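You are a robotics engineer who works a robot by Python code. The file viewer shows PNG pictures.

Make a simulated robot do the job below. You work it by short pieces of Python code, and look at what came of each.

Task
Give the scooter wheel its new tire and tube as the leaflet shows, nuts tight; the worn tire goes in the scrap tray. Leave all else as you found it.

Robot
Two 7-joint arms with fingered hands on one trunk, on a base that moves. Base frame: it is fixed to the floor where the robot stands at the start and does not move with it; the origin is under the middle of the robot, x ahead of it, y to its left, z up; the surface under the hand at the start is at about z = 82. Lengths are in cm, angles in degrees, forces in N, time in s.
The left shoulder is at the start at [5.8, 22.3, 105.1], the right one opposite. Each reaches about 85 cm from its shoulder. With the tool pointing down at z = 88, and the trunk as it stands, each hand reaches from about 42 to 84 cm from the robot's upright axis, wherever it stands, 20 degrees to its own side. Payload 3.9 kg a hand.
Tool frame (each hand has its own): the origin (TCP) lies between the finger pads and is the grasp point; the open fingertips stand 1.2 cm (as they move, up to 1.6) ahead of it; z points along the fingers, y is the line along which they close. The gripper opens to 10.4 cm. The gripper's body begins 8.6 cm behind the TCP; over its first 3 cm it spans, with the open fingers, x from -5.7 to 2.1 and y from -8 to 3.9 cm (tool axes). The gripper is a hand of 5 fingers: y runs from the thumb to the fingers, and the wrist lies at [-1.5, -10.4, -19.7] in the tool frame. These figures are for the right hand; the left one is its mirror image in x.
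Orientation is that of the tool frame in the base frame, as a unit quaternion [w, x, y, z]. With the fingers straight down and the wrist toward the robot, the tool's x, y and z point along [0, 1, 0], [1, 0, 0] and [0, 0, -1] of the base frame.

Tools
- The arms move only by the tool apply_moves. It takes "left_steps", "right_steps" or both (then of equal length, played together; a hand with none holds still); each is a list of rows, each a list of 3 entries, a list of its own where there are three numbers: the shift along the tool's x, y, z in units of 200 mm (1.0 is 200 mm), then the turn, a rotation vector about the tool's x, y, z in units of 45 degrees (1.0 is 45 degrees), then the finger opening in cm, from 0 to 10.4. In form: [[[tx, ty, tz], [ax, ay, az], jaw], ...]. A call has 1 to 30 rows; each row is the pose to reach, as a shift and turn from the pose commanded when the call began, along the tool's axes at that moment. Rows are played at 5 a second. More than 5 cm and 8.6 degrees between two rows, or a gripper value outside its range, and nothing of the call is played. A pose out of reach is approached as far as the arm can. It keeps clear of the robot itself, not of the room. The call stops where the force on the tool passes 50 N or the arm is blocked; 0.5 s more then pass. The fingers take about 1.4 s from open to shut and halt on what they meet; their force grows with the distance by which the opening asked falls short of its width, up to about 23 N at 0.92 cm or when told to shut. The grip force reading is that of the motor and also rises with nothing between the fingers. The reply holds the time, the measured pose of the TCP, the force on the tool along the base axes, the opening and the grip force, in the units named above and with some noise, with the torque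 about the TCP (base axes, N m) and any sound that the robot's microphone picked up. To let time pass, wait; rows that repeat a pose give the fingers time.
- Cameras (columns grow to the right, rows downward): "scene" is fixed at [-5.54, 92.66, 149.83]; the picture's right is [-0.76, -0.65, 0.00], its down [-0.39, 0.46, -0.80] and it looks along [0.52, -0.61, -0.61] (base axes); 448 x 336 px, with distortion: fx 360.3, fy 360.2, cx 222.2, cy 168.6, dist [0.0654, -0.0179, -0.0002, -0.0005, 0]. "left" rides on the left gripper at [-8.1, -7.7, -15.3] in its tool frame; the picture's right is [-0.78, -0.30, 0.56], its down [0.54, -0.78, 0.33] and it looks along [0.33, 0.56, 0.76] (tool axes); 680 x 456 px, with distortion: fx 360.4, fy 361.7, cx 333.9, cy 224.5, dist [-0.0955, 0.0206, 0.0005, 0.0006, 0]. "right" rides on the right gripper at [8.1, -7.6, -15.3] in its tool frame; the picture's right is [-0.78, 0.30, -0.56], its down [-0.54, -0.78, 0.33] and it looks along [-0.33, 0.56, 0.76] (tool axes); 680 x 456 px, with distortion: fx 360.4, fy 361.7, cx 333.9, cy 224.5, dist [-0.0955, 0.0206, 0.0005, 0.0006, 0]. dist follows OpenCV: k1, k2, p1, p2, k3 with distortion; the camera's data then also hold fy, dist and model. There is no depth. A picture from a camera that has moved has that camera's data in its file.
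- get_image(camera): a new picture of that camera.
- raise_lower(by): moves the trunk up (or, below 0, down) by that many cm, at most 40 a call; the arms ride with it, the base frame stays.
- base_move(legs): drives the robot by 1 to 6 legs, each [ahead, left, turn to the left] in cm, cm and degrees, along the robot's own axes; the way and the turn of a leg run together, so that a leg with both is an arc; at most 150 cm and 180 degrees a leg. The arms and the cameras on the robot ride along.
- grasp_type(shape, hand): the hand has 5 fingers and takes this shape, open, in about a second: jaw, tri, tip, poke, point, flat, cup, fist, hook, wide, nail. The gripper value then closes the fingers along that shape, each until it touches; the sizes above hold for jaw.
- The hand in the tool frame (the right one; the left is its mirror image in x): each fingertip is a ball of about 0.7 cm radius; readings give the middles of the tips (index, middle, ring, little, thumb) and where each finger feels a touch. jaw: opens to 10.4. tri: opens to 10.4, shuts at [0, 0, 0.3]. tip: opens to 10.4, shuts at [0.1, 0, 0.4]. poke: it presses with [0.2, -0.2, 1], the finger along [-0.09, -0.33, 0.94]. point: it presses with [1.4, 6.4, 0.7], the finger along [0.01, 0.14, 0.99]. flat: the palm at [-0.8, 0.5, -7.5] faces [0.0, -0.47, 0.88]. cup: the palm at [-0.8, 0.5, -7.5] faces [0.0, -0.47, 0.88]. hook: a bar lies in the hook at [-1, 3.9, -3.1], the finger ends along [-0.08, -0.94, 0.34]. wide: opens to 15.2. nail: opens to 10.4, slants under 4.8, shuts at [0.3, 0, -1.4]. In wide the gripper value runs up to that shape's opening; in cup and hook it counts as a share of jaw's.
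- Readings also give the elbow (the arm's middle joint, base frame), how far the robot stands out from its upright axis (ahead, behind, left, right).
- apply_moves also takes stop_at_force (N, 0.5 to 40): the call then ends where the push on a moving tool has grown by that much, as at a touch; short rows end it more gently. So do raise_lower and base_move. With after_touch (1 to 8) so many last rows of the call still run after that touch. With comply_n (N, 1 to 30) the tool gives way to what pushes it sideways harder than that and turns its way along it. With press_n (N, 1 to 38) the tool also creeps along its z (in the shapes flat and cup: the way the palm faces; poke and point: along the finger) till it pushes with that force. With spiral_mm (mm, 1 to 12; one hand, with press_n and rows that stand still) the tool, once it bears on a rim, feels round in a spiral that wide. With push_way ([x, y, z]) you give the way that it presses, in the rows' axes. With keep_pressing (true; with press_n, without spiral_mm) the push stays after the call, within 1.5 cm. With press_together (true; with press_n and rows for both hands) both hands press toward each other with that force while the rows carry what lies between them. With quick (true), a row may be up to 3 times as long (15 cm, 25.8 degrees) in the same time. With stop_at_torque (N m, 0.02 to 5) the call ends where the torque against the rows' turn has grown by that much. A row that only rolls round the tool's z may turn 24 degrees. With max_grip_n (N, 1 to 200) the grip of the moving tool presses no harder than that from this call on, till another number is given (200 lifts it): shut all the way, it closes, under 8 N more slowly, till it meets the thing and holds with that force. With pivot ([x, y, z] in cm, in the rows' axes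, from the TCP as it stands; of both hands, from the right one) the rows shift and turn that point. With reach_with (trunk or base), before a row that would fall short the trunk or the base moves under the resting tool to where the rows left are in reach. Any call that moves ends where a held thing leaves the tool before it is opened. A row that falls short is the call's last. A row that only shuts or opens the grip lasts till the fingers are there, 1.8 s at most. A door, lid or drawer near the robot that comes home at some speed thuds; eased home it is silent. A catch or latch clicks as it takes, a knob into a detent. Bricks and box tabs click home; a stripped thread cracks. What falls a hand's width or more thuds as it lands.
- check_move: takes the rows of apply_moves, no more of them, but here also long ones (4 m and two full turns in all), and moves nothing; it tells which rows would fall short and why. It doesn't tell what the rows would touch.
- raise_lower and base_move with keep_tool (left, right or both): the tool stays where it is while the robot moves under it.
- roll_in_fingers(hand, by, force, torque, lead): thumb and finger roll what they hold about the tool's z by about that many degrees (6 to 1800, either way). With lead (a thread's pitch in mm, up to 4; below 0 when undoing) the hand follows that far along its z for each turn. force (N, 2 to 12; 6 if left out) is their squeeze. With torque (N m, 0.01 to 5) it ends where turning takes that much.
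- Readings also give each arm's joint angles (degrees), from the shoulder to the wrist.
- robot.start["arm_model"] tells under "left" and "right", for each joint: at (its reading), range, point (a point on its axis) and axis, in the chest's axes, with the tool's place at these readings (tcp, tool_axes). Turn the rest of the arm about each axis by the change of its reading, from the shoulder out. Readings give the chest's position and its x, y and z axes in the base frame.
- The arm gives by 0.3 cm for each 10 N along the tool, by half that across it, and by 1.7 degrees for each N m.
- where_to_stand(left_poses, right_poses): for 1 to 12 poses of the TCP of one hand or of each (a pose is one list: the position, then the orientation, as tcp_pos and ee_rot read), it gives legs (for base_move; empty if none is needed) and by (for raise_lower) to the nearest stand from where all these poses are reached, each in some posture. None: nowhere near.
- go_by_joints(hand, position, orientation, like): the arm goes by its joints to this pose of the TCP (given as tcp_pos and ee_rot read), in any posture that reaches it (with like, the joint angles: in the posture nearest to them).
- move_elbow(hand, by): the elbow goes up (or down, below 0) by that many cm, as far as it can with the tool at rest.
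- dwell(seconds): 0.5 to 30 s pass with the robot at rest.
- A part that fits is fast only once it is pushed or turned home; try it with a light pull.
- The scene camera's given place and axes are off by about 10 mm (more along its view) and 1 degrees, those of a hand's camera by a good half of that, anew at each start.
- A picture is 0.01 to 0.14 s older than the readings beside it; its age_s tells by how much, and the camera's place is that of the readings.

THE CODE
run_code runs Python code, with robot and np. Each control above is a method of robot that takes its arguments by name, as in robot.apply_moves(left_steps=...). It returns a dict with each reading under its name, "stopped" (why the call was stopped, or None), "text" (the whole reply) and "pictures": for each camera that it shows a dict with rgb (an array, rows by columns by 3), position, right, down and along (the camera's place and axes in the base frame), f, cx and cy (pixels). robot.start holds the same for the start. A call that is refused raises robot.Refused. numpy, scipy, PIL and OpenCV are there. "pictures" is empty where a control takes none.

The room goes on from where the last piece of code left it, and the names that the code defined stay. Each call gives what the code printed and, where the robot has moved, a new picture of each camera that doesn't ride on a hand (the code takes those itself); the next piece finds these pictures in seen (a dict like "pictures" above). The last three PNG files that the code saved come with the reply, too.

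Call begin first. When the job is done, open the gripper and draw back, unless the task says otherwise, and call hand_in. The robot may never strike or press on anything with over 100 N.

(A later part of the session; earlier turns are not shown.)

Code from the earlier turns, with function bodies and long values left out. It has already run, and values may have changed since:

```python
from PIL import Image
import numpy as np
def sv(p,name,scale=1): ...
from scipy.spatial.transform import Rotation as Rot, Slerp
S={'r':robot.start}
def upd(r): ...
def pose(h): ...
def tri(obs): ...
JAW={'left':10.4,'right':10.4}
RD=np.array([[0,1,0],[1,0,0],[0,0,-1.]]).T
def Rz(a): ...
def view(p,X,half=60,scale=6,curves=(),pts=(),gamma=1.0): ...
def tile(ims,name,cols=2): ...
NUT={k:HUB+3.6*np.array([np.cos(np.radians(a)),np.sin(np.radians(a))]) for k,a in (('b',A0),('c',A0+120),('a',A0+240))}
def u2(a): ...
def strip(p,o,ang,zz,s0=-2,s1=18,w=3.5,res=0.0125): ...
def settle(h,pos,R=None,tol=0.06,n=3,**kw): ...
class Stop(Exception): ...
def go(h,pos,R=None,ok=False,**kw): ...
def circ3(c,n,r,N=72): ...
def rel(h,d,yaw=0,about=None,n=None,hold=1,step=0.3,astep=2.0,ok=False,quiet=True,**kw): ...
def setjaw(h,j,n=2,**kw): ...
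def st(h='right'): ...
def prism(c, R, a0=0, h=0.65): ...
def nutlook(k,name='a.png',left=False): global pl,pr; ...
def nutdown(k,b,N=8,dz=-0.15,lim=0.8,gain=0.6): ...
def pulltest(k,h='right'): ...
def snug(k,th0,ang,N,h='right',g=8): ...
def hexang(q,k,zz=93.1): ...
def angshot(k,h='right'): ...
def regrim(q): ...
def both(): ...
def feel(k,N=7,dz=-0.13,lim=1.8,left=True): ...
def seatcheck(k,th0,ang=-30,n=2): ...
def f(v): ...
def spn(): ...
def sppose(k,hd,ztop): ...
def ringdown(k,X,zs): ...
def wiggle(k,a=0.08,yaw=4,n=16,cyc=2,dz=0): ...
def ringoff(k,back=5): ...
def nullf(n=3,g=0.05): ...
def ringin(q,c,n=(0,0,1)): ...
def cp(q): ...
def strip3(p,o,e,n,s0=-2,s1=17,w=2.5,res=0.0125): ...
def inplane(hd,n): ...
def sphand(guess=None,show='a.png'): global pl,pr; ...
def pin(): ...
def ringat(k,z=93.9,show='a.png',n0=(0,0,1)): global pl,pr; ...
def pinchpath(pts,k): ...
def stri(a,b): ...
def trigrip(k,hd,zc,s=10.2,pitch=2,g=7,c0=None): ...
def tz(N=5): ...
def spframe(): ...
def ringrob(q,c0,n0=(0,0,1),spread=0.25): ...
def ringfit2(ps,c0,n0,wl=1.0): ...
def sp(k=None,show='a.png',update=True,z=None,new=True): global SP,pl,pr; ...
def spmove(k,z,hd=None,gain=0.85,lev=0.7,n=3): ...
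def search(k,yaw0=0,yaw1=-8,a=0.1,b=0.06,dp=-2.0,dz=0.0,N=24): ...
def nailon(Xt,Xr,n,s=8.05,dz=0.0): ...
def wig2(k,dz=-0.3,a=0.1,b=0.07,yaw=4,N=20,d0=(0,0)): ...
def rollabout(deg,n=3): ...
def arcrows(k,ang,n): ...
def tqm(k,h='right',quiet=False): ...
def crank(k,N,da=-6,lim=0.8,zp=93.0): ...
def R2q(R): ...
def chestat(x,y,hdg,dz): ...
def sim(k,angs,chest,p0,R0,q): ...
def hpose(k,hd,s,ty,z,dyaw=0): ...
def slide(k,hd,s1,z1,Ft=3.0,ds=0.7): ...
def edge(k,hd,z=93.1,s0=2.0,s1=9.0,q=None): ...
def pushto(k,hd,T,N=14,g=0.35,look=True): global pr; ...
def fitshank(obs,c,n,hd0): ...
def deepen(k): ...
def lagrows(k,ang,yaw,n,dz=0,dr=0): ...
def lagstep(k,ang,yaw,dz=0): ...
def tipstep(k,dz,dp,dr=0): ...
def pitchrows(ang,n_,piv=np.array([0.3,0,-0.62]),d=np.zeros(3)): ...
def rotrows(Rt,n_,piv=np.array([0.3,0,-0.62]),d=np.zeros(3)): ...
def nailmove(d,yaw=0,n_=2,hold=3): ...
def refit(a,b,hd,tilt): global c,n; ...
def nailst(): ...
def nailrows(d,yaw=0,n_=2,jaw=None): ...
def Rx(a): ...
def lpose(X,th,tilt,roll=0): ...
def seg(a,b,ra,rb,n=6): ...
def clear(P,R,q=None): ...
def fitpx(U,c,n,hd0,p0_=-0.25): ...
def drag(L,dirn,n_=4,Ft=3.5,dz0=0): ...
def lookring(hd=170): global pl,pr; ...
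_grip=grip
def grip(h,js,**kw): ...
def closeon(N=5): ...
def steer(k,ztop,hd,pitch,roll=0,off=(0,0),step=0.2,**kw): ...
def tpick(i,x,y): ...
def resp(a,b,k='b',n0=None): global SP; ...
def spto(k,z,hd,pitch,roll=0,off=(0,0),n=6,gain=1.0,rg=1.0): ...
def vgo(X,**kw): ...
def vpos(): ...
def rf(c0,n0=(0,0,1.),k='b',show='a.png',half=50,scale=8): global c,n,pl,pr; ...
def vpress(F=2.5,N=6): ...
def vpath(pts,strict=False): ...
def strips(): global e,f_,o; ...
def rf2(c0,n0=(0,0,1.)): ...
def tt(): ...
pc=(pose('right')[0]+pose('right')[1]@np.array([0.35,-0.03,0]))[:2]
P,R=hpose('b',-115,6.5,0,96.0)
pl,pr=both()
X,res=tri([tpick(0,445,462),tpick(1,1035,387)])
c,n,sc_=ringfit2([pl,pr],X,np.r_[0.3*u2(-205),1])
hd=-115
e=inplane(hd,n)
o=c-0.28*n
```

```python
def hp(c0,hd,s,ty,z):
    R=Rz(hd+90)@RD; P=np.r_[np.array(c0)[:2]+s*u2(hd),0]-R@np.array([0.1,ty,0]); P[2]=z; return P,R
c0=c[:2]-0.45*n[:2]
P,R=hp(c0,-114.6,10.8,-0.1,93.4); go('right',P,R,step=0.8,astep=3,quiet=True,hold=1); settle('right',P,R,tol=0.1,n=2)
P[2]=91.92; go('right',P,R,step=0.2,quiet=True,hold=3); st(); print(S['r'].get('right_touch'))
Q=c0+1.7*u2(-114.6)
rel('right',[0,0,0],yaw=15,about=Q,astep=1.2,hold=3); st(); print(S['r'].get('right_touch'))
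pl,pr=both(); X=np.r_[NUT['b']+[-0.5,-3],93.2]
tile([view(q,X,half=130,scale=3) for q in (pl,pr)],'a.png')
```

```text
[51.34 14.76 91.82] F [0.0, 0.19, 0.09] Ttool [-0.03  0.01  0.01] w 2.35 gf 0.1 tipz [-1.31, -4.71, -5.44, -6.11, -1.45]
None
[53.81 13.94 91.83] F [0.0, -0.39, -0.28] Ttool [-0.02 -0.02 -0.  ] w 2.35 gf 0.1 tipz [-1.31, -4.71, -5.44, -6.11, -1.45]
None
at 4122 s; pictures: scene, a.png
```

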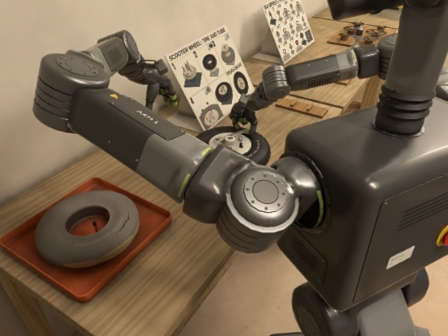

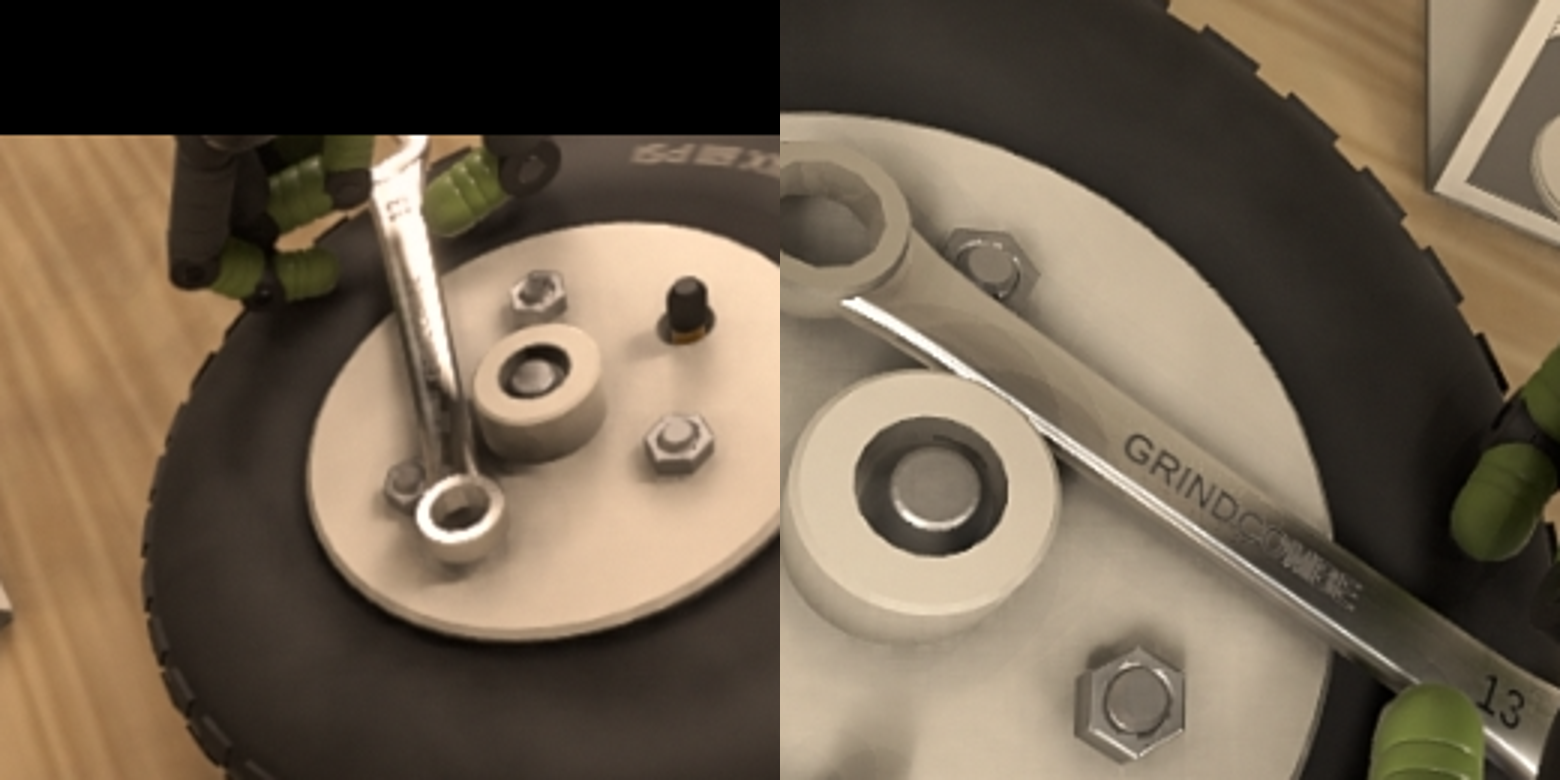

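```python
rel('right',[0,0,0],yaw=32,about=Q,astep=1.3,hold=3); st(); print(S['r'].get('right_touch'))
rel('right',np.r_[-0.4*u2(22),0],n=2,hold=1)
rel('right',[0,0,2.2],step=0.4,hold=1)
P,R=hp(Q-1.7*u2(-70),-70,7.5,-0.1,94.3); go('right',P,R,step=0.8,astep=3,quiet=True,hold=2)
rf(np.r_[Q-1.7*u2(-70),93.8],(0,0,1.)); strips()
```

```text
[58.62 14.94 91.89] F [-2.19, -0.42, 0.15] Ttool [-0.04  0.01  0.05] w 2.35 gf 0.1 tipz [-1.31, -4.71, -5.44, -6.11, -1.42]
[None, None, None, None, [-0.03, -1.5, -0.76]]
bottom off ax -2.06 lat -1.01 z 93.28 pitch -0.5 roll -2.5 sc 16.9 V [57.19 17.89 93.3 ] F [-0.08, -0.26, -0.1] None
[54.229 24.462 93.28 ]
at 4137 s; pictures: scene, a.png, b.png
```

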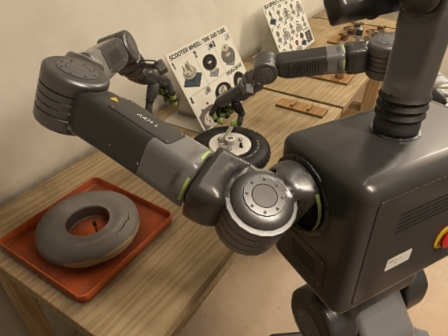

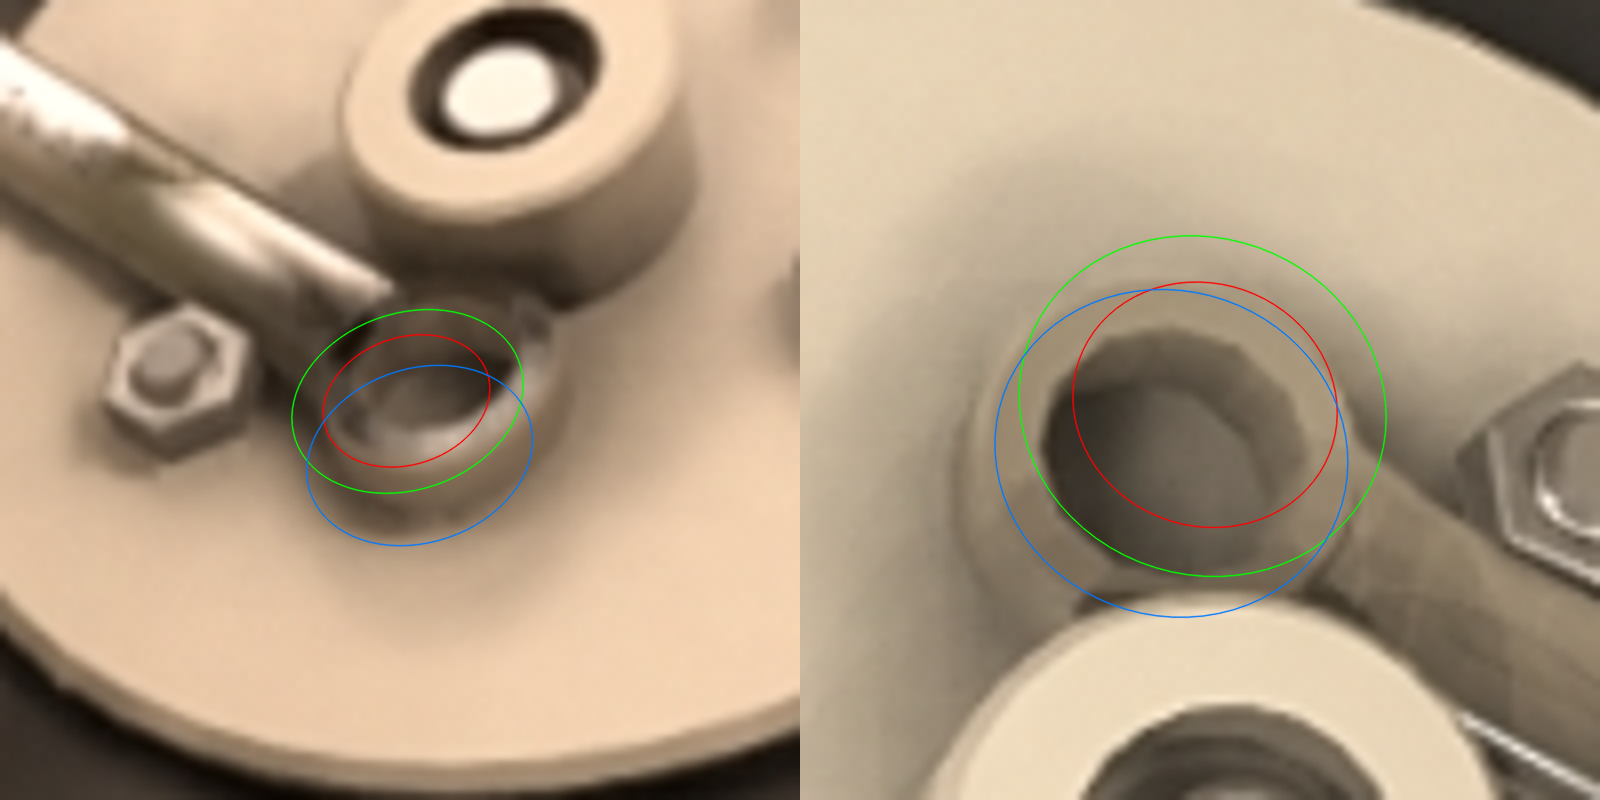

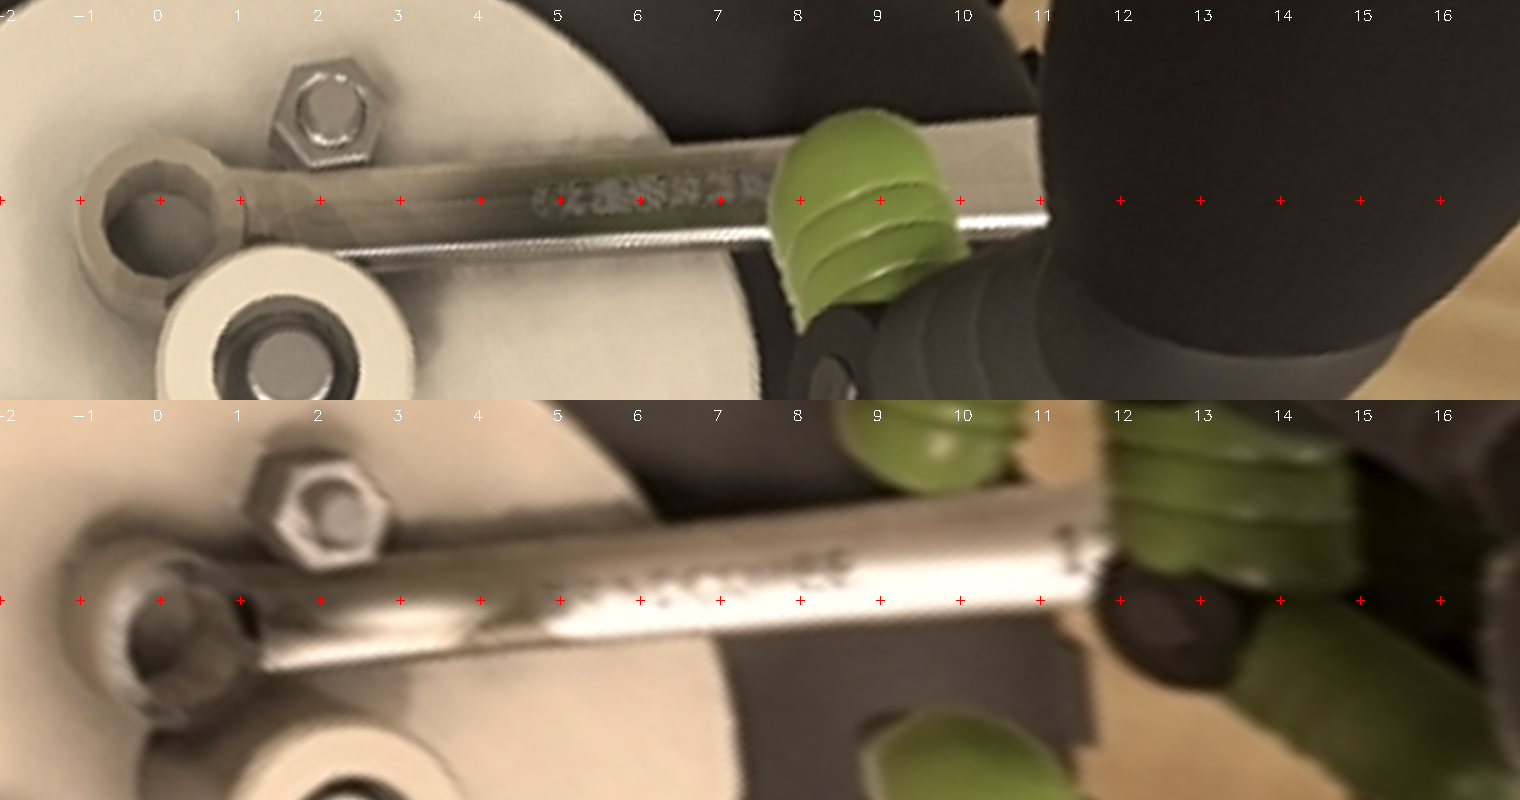

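```python
X,res=tri([tpick(0,440,370),tpick(1,1172,452)]); print(X,res)
c,n,sc_=ringfit2([pl,pr],X,np.array([0,0,1.])); print(c,n,sc_)
ee,nn,oo=fitshank([(pr,(4.67,-0.02),4.7),(pl,(4.75,0.03),4.7),(pl,(8.65,0.42),8.77)],c,np.array([0,0,1.]),-68)
ff=np.cross(nn,ee); print(ee,nn,oo)
hd=np.degrees(np.arctan2(ee[1],ee[0]))
P,R=hp(oo,hd,8.0,-0.15,92.4); go('right',P+[0,0,1],R,step=0.5,astep=3,quiet=True,hold=1); go('right',P,R,step=0.3,quiet=True,hold=1); settle('right',P,R,tol=0.07,n=2)
rel('right',[0,0,-0.6],step=0.1,hold=3)
for i in range(6):
    if S['r']['right_mean force'][2]>1.2: break
    rel('right',[0,0,-0.07],n=1,hold=3)
st(); print(S['r'].get('right_touch'))
pl,pr=both(); Image.fromarray(np.vstack([strip3(pr,oo,ee,nn),strip3(pl,oo,ee,nn)])).save('b.png')
```

```text
[53.855 24.346 93.323] [0.01, 0.01]
[53.864 24.335 93.374] [ 0.031 -0.021  0.999] 19.5428499591731
hd -66.8 pitch -0.7 [-0.015 -0.017 -0.009] [ 0.5 -0.2  0.7  0.3  0.2 -0.  -0.1 -0.1 -0.1]
[ 0.394 -0.919 -0.012] [ 0.005 -0.011  1.   ] [53.848 24.322 93.085]
[57.15 16.82 91.78] F [0.36, -0.68, 2.18] Ttool [-0.04  0.   -0.  ] w 2.34 gf 0.1 tipz [-1.38, -4.71, -5.44, -6.11, -1.53]
[[0.51, 1.96, -0.66], None, None, None, None]
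at 4150 s; pictures: scene, b.png
```

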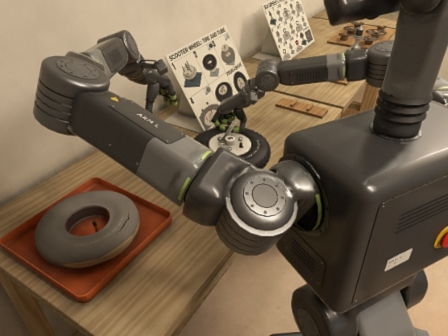

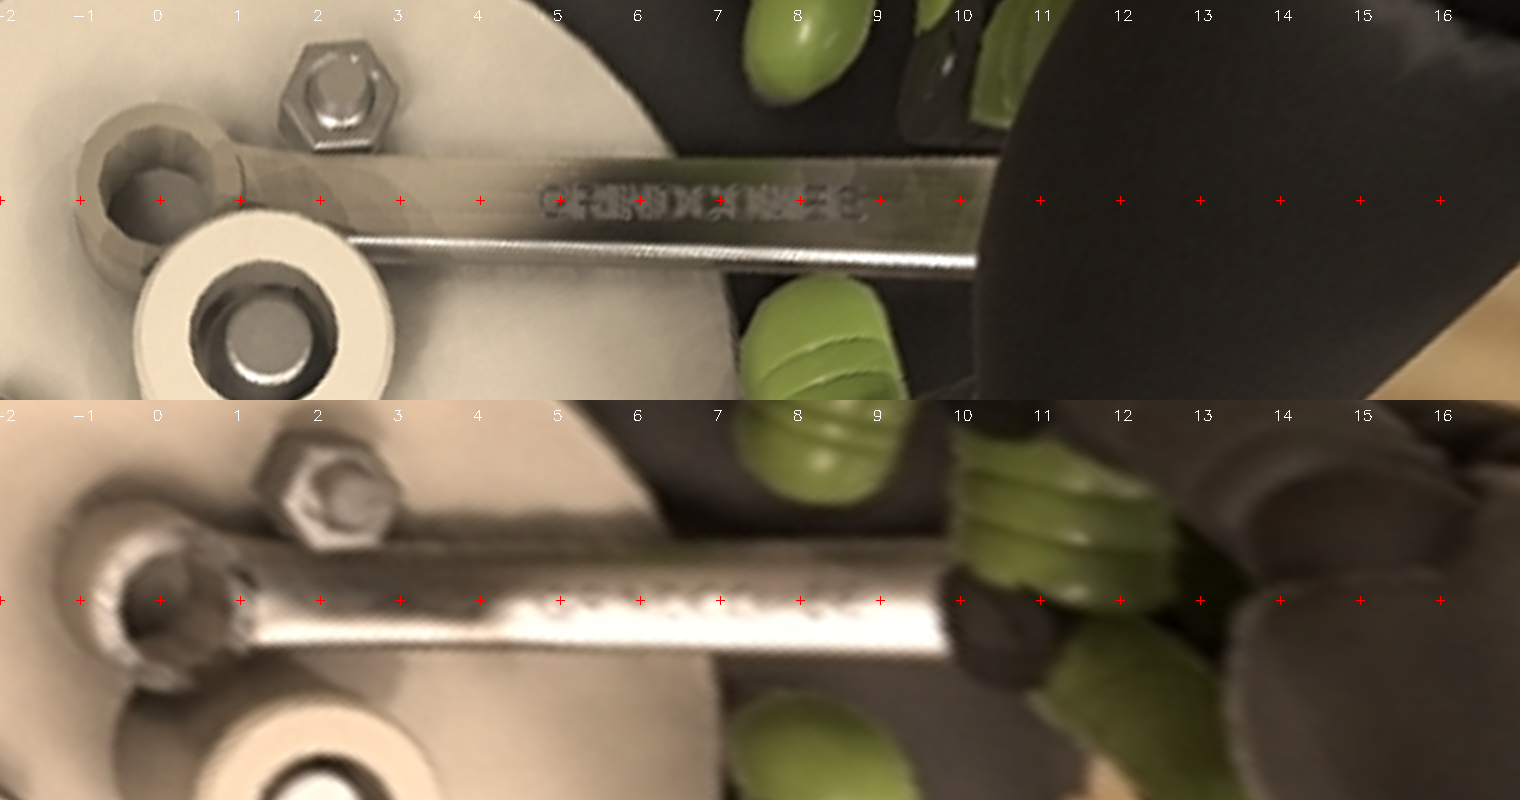

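```python
closeon()
SP={'c':np.array([8.1,-0.1,-1.55]),'n':np.array([0,0,-1.])}
rel('right',[0,0,0.3],n=3,hold=3); tt()
pinchpath([(0,0,0.02*i,0,1.2*i) for i in range(1,8)]+[(0,0,0.14,0,8.4)]*3,'b'); tt()
sp('b')
```

```text
right t 4153.6 pos [57.06, 16.85, 91.66] q [0.0, 0.55, 0.835, 0.004] F [-2.1, -1.9, 2.8] T [-0.02, -0.04, 0.04] w 0.71 gf 5.0 stop None
   >> left_mean force: [-0.21, 0.22, 0.02]
   >> right_mean force: [0.19, -0.51, 2.19]
   >> right_touch: [[0.22, 0.41, -0.98], -, -, -, [0.15, -0.81, -1.08]]
   >> right joints allow a turn about the tool's z of: [140.0, -70.0]
   tips [[0.33, 0.93, -1.4], [-0.88, -0.38, -5.54], [-2.45, -0.72, -6.22], [-3.6, -0.74, -6.77], [0.27, -1.43, -1.53]]
[57.07 16.83 91.66] F [-2.07, -0.93, 2.65] Ttool [-0.01  0.02 -0.03] w 0.7 gf 5.7 tipz [-1.4, -5.7, -6.41, -6.84, -1.53]
[[0.23, 0.43, -1.03], None, None, None, [0.22, -0.84, -0.98]]
Traceback (most recent call last):
  File "code405", line 1, in <module>
    closeon()
    ~~~~~~~^^
  File "code332", line 6, in closeon
    if not (tc and tc[0] and tc[4] and 0.8<r['right_gripper_width']<1.35): raise Stop('grip not as expected')
                                                                           ^^^^^^^^^^^^^^^^^^^^^^^^^^^^^^^^^^
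Stop: grip not as expected
at 4155 s; pictures: scene
```

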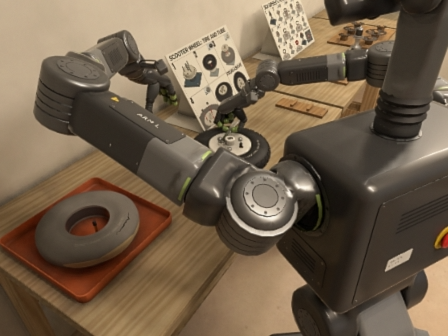

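```python
SP={'c':np.array([8.1,-0.1,-1.4]),'n':np.array([0,0,-1.])}
rel('right',[0,0,0.3],n=3,hold=3); tt()
pinchpath([(0,0,0.02*i,0,1.2*i) for i in range(1,8)]+[(0,0,0.14,0,8.4)]*3,'b'); tt()
sp('b')
```

```text
[57.16 16.94 91.91] [-0.33, -0.05, -0.44] w 0.74 [[0.26, 0.4, -0.99], [0.14, -0.99, -0.99]]
[56.91 17.01 92.03] [0.17, -0.03, -0.49] w 0.74 [[0.23, 0.18, -1.12], [0.43, -0.98, -0.93]]
off [-2.    1.45] z 94.68 hd -67.6 pitch 9.3 roll -6.5 | tool [ 8.24  0.02 -1.44] [-0.02 -0.11] sc 21.8 pin 92.97 w 0.74 F [0.01, 0.12, -0.87] [-1.12, -0.88]
at 4162 s; pictures: scene, a.png
```

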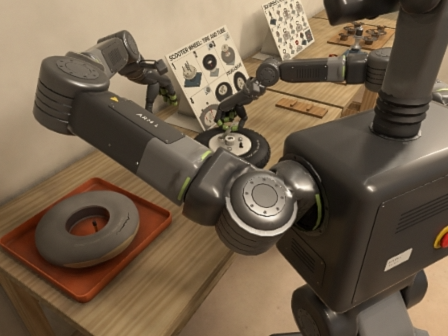

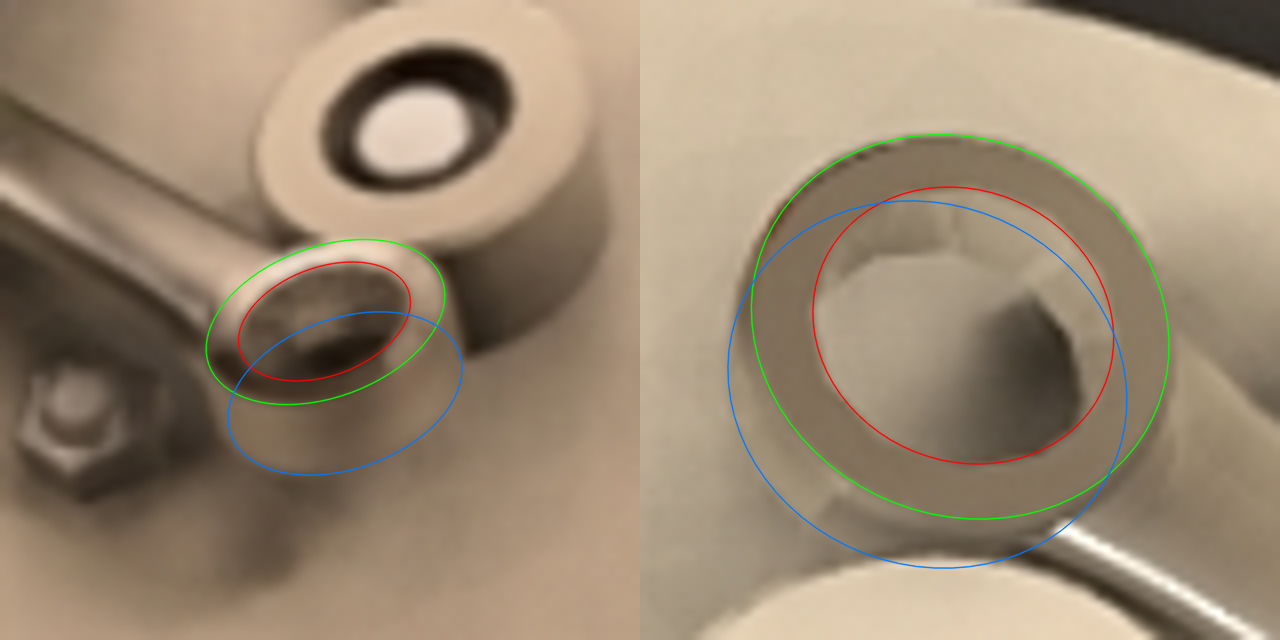

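```python
spto('b',94.7,-64.5,9.5,roll=-2,off=0.1*u2(-64),n=12)
sp('b')
spto('b',94.2,-64.0,7.5,roll=1,off=0.08*u2(-64),n=6)
sp('b')
```

```text
pin -> [59.25 15.54 92.99]
off [-0.02 -0.18] z 94.71 hd -62.2 pitch 9.5 roll -4.2 | tool [ 8.27 -0.32 -1.61] [-0.03 -0.14] sc 24.1 pin 92.85 w 0.74 F [-0.07, 0.16, -0.98] [-1.11, -0.81]
pin -> [59.35 15.48 92.63]
off [-0.03 -0.13] z 94.23 hd -64.0 pitch 8.2 roll 0.2 | tool [ 8.26 -0.37 -1.68] [-0.03 -0.15] sc 25.6 pin 92.55 w 0.64 F [-0.27, -0.28, -1.0] [-1.08, -0.85]
at 4175 s; pictures: scene, a.png
```

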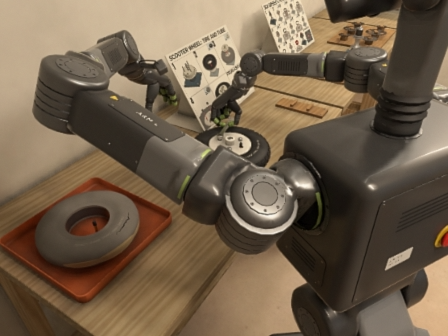

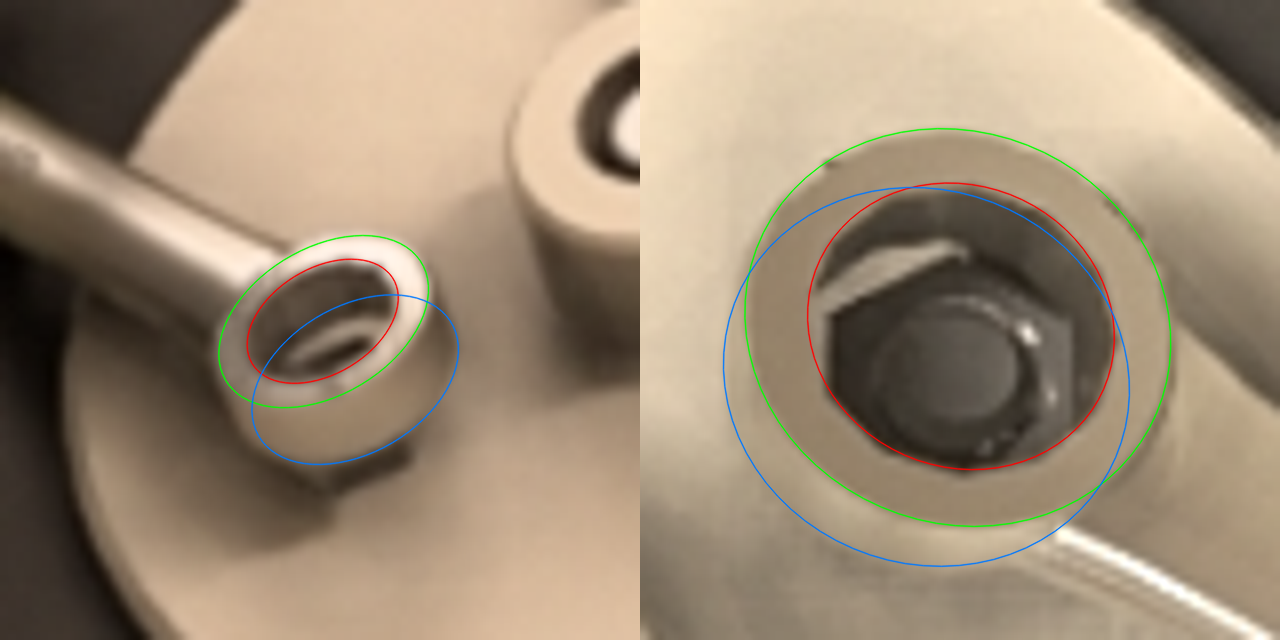

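```python
spto('b',93.8,-63.5,4.2,roll=0,off=0.05*u2(-64),n=6,gain=0.9)
sp('b')
```

```text
pin -> [59.49 15.53 92.68]
off [-0.45 -0.41] z 94.36 hd -60.0 pitch 4.1 roll -5.3 | tool [ 8.25 -0.92 -1.98] [-0.04 -0.24] sc 24.2 pin 92.83 w 0.01 F [0.16, -0.34, -1.0] [-0.95, -0.9]
at 4181 s; pictures: scene, a.png
```

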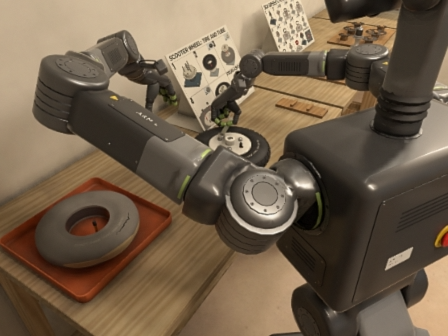

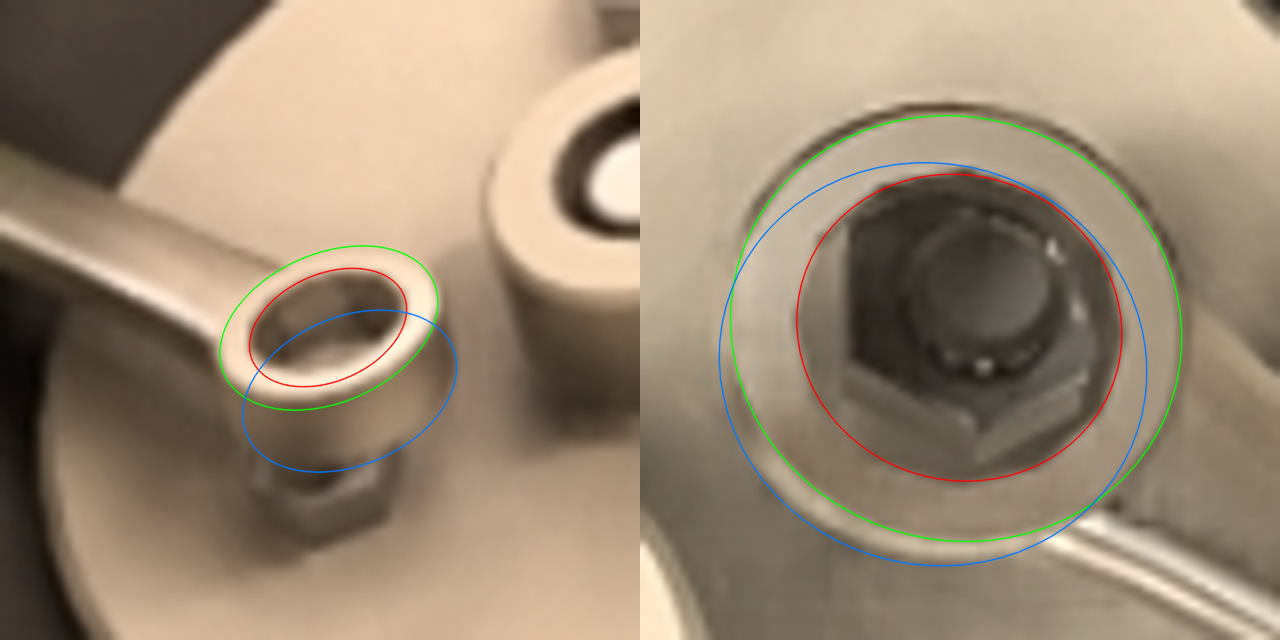

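```python
rel('right',np.r_[-0.15*u2(26),-0.3],n=4,hold=3); tt()
r=_grip('right',[0.4,0.7,1.0,1.3,1.6,1.9,2.2,2.4,2.4]); st(); print(S['r'].get('right_touch'))
pl,pr=both(); X=np.r_[NUT['b'],94.8]
tile([view(q,X,half=100,scale=4) for q in (pl,pr)],'a.png')
```

```text
[59.4  15.38 91.73] [0.55, -0.17, 1.22] w 0.01 [[0.38, 0.15, -0.83], [0.46, -0.85, -0.89]]
right t 4187.7 pos [59.35, 15.34, 91.69] q [-0.058, 0.532, 0.843, -0.054] F [1.1, -0.3, 3.4] T [0.05, -0.03, -0.03] w 2.68 gf 0.1 stop None
   >> left_mean force: [0.09, 0.08, -0.1]
   >> right_mean force: [-0.09, -0.61, 2.07]
   >> right_touch: [[0.61, 1.7, -0.54], -, -, -, -]
   >> right joints allow a turn about the tool's z of: [110.0, -30.0]
   tips [[0.28, 2.1, -1.45], [-0.88, -0.36, -4.72], [-2.55, -0.69, -5.53], [-3.57, -0.84, -6.22], [0.18, -2.02, -1.53]]
[59.35 15.34 91.69] F [-0.09, -0.61, 2.07] Ttool [-0.05  0.04  0.02] w 2.68 gf 0.1 tipz [-1.45, -4.72, -5.53, -6.22, -1.53]
[[0.61, 1.7, -0.54], None, None, None, None]
at 4190 s; pictures: scene, a.png
```

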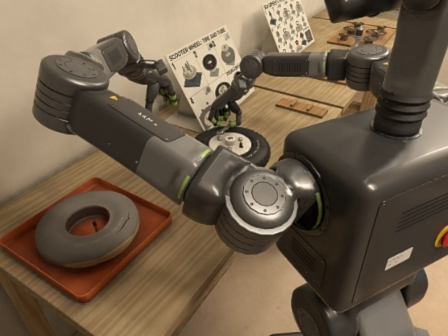

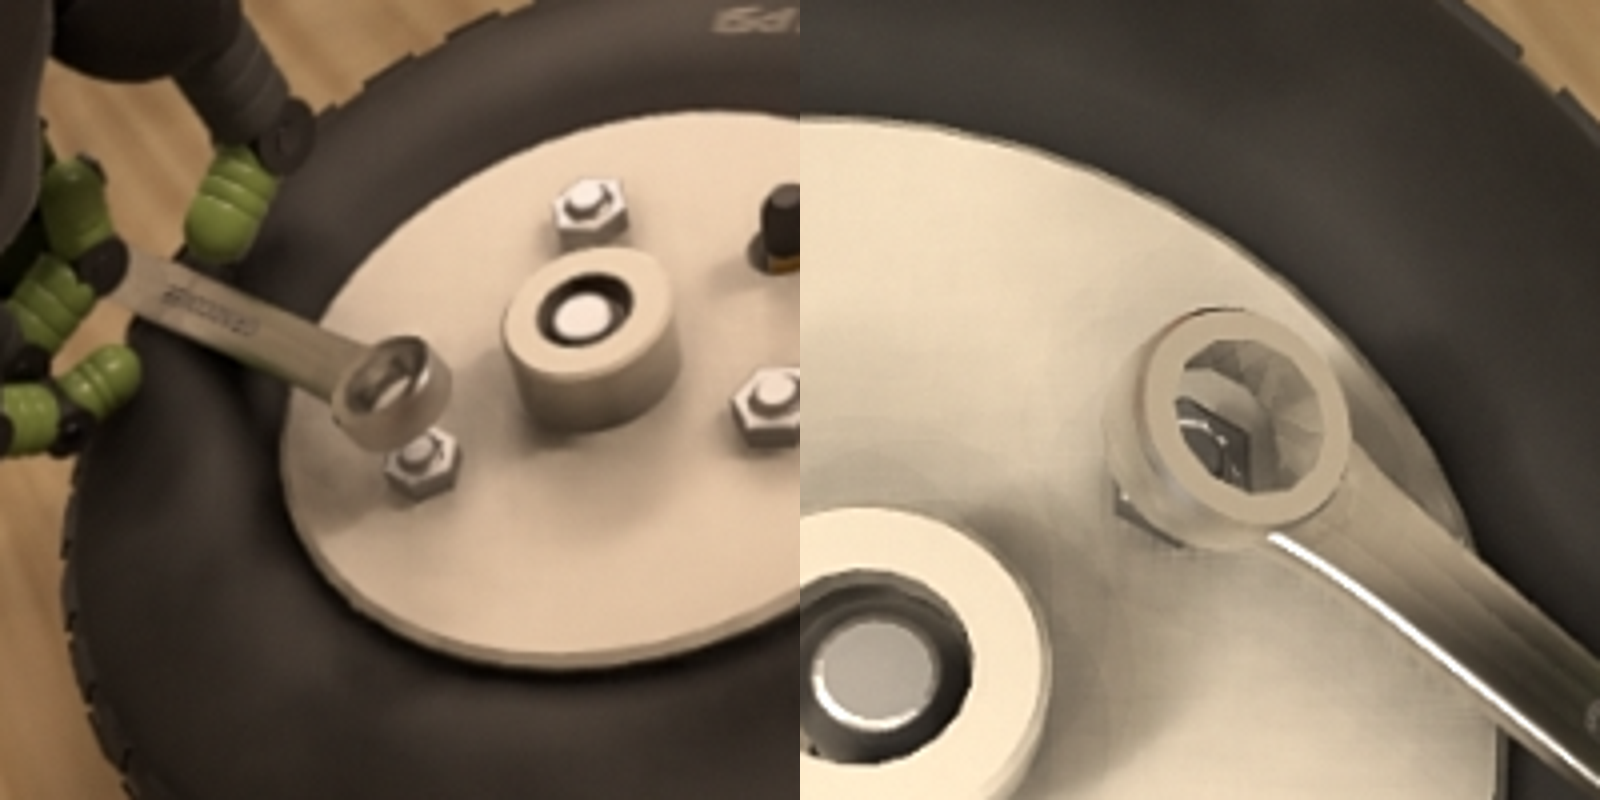

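```python
X,res=tri([tpick(0,381,378),tpick(1,1248,415)]); print(X,res)
c,n,sc_=ringfit2([pl,pr],X,np.array([0.2,-0.22,0.95])); print(c,n,sc_)
rel('right',[0,0,5.0],step=0.4,hold=1,stop_at_force=3)
r=upd(robot.grasp_type(shape='tip',hand='right')); JAW['right']=10.4
r=_grip('right',[1.0,1.0,0.5,0.5,0.5],max_grip_n=20)
pl,pr=both(); c,n,sc_=ringfit2([pl,pr],c,n); print(c,n,sc_)
hd=-64; e=inplane(hd,n); o=c-0.28*n; f_=np.cross(n,e)
Image.fromarray(np.vstack([strip3(pr,o,e,n),strip3(pl,o,e,n)])).save('b.png')
```

```text
[56.021 22.4   95.252] [0.0, 0.0]
[56.041 22.386 95.291] [ 0.264 -0.171  0.949] 22.346034063586462
right t 4199.8 pos [59.23, 15.38, 96.6] q [-0.06, 0.531, 0.844, -0.054] F [-0.4, 0.0, -0.3] T [0.01, -0.01, 0.0] w 0.38 gf 0.1 stop None
   >> left_mean force: [0.2, -0.08, 0.1]
   >> right_mean force: [0.02, 0.01, 0.13]
   >> right joints allow a turn about the tool's z of: [110.0, -40.0]
   tips [[0.28, 0.62, 0.27], [-0.83, -0.39, -4.82], [-2.48, -0.68, -5.82], [-3.56, -0.82, -6.32], [0.06, -0.55, 0.2]]
[56.076 22.4   95.312] [ 0.269 -0.152  0.951] 22.015757271700554
at 4202 s; pictures: scene, b.png
```

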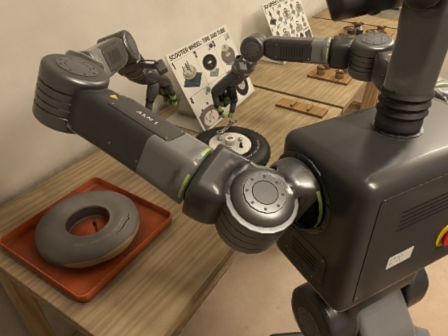

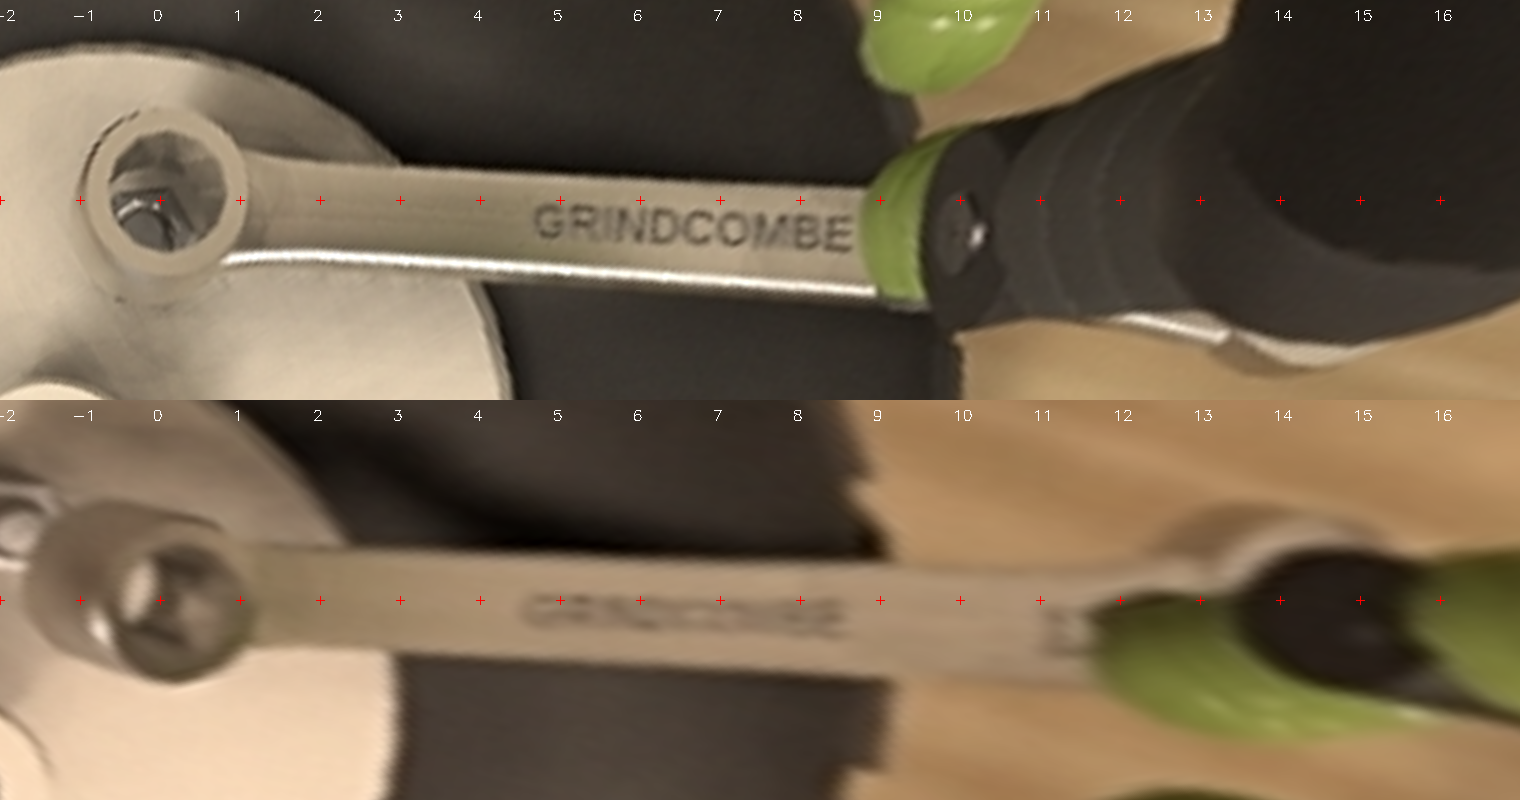

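```python
HD0=-65
def vpath(pts):
    p0,R0=pose('right'); v0=vpos(); rows=[]; e3=np.r_[u2(HD0),0]; f3=np.r_[u2(HD0+90),0]
    for a,l,dz,ro in pts:
        Q=Rot.from_rotvec(e3*np.radians(ro)).as_matrix(); pk=v0+Q@(p0-v0)+a*e3+l*f3+[0,0,dz]
        rows.append([list(R0.T@(pk-p0)/20),list(R0.T@e3*ro/45),float(JAW['right'])])
    r=upd(robot.apply_moves(right_steps=rows+[rows[-1]]*3))
    if r['stopped']:
        print(r['stopped'])
        if 'held thing' not in r['stopped']: raise Stop(r['stopped'])
        r=upd(robot.dwell(seconds=0.5))
    F=np.array(r['right_mean force']); print(vpos().round(2),'Fax %.1f Flat %.1f Fz %.1f'%(F@e3,F@f3,F[2]),r.get('right_touch') and [r['right_touch'][i] for i in (0,4)])
def rf(c0,n0=(0,0,1.),k='b',show='a.png',half=36,scale=11):
    global pl,pr,c,n
    pl,pr=both(); c,n,sc_=ringfit2([pl,pr],np.array(c0,float),np.array(n0,float)); d=c[:2]-0.9*n[:2]-NUT[k]; r=S['r']; F=np.array(r['right_mean force'])
    print('bottom off ax %.2f lat %.2f z %.2f pitch %.1f roll %.1f sc %.1f'%(d@u2(HD0),d@u2(HD0+90),c[2],np.degrees(n[:2]@u2(HD0)),np.degrees(n[:2]@u2(HD0+90)),sc_),'V',vpos().round(2),'Fax %.1f Flat %.1f Fz %.1f'%(F[:2]@u2(HD0),F[:2]@u2(HD0+90),F[2]),r.get('right_touch'))
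    tile([view(q,c,half=half,scale=scale,curves=[circ3(c,n,0.735),circ3(c,n,1.02),circ3(c-0.9*n,n,1.02)]) for q in (pl,pr)],show)
def strips():
    global o,e,f_
    e=inplane(HD0,n); o=c-0.28*n; f_=np.cross(n,e)
    Image.fromarray(np.vstack([strip3(pr,o,e,n),strip3(pl,o,e,n)])).save('b.png'); print(c)
ee,nn,oo=fitshank([(pr,(4.68,-0.24),4.7),(pr,(8.65,-0.42),8.77),(pl,(4.6,-0.12),4.7),(pl,(8.55,-0.25),8.77)],c,n,-66); print(ee,nn,oo)
setjaw('right',0.9,n=3); setjaw('right',0.55,n=5)
t=np.array(S['r']['right_fingertips']); hw=(t[0,1]-t[4,1])/2; print(t[[0,4]],hw)
VA=np.r_[(t[0,:2]+t[4,:2])/2,(t[0,2]+t[4,2])/2+np.sqrt(0.65**2-max(0,hw-0.6)**2)]; print(VA)
RV=Rot.from_rotvec(np.r_[u2(HD0),0]*np.radians(7)).as_matrix()@Rz(-66+90)@RD
X0=oo+4.6*ee-pr['reg']
vgo(X0+[0,0,2.0],step=1,astep=3,hold=1); vgo(X0+[0,0,0.5],step=0.3,hold=2); settle('right',X0+[0,0,0.5]-RV@VA,RV,tol=0.06,n=2); print(vpos(),X0)
rel('right',X0+[0,0,0.05]-vpos(),step=0.15,hold=3); print(vpos(),S['r'].get('right_touch'))
vpath([(-0.03*i,-0.005*i,-0.08*i,0) for i in range(1,6)])
rf((55.9,22.65,94.5),(0.12,-0.1,1)); strips()
```

```text
hd -66.3 pitch -15.7 [ 0.011 -0.038 -0.02 ] [ 0.1 -0.2  0.2 -0.1  0.2 -0.2  0.3 -0.   0.1 -0.3 -0.2]
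[ 0.387 -0.882 -0.271] [ 0.276 -0.17   0.946] [56.009 22.409 95.028]
[[ 0.15  1.    0.58]
 [ 0.05 -0.98  0.33]] 0.99
[0.1   0.01  0.975]
[57.727 18.465 94.404] [57.724 18.442 93.782]
[57.797 18.525 93.844] None
[57.7  18.49 93.47] Fax -0.0 Flat -0.1 Fz 0.2 None
bottom off ax 0.31 lat 0.06 z 94.72 pitch 12.3 roll 8.3 sc 23.6 V [57.7  18.5  93.48] Fax 0.3 Flat 0.1 Fz 0.1 None
[56.25  22.444 94.721]
at 4218 s; pictures: scene, a.png, b.png
```

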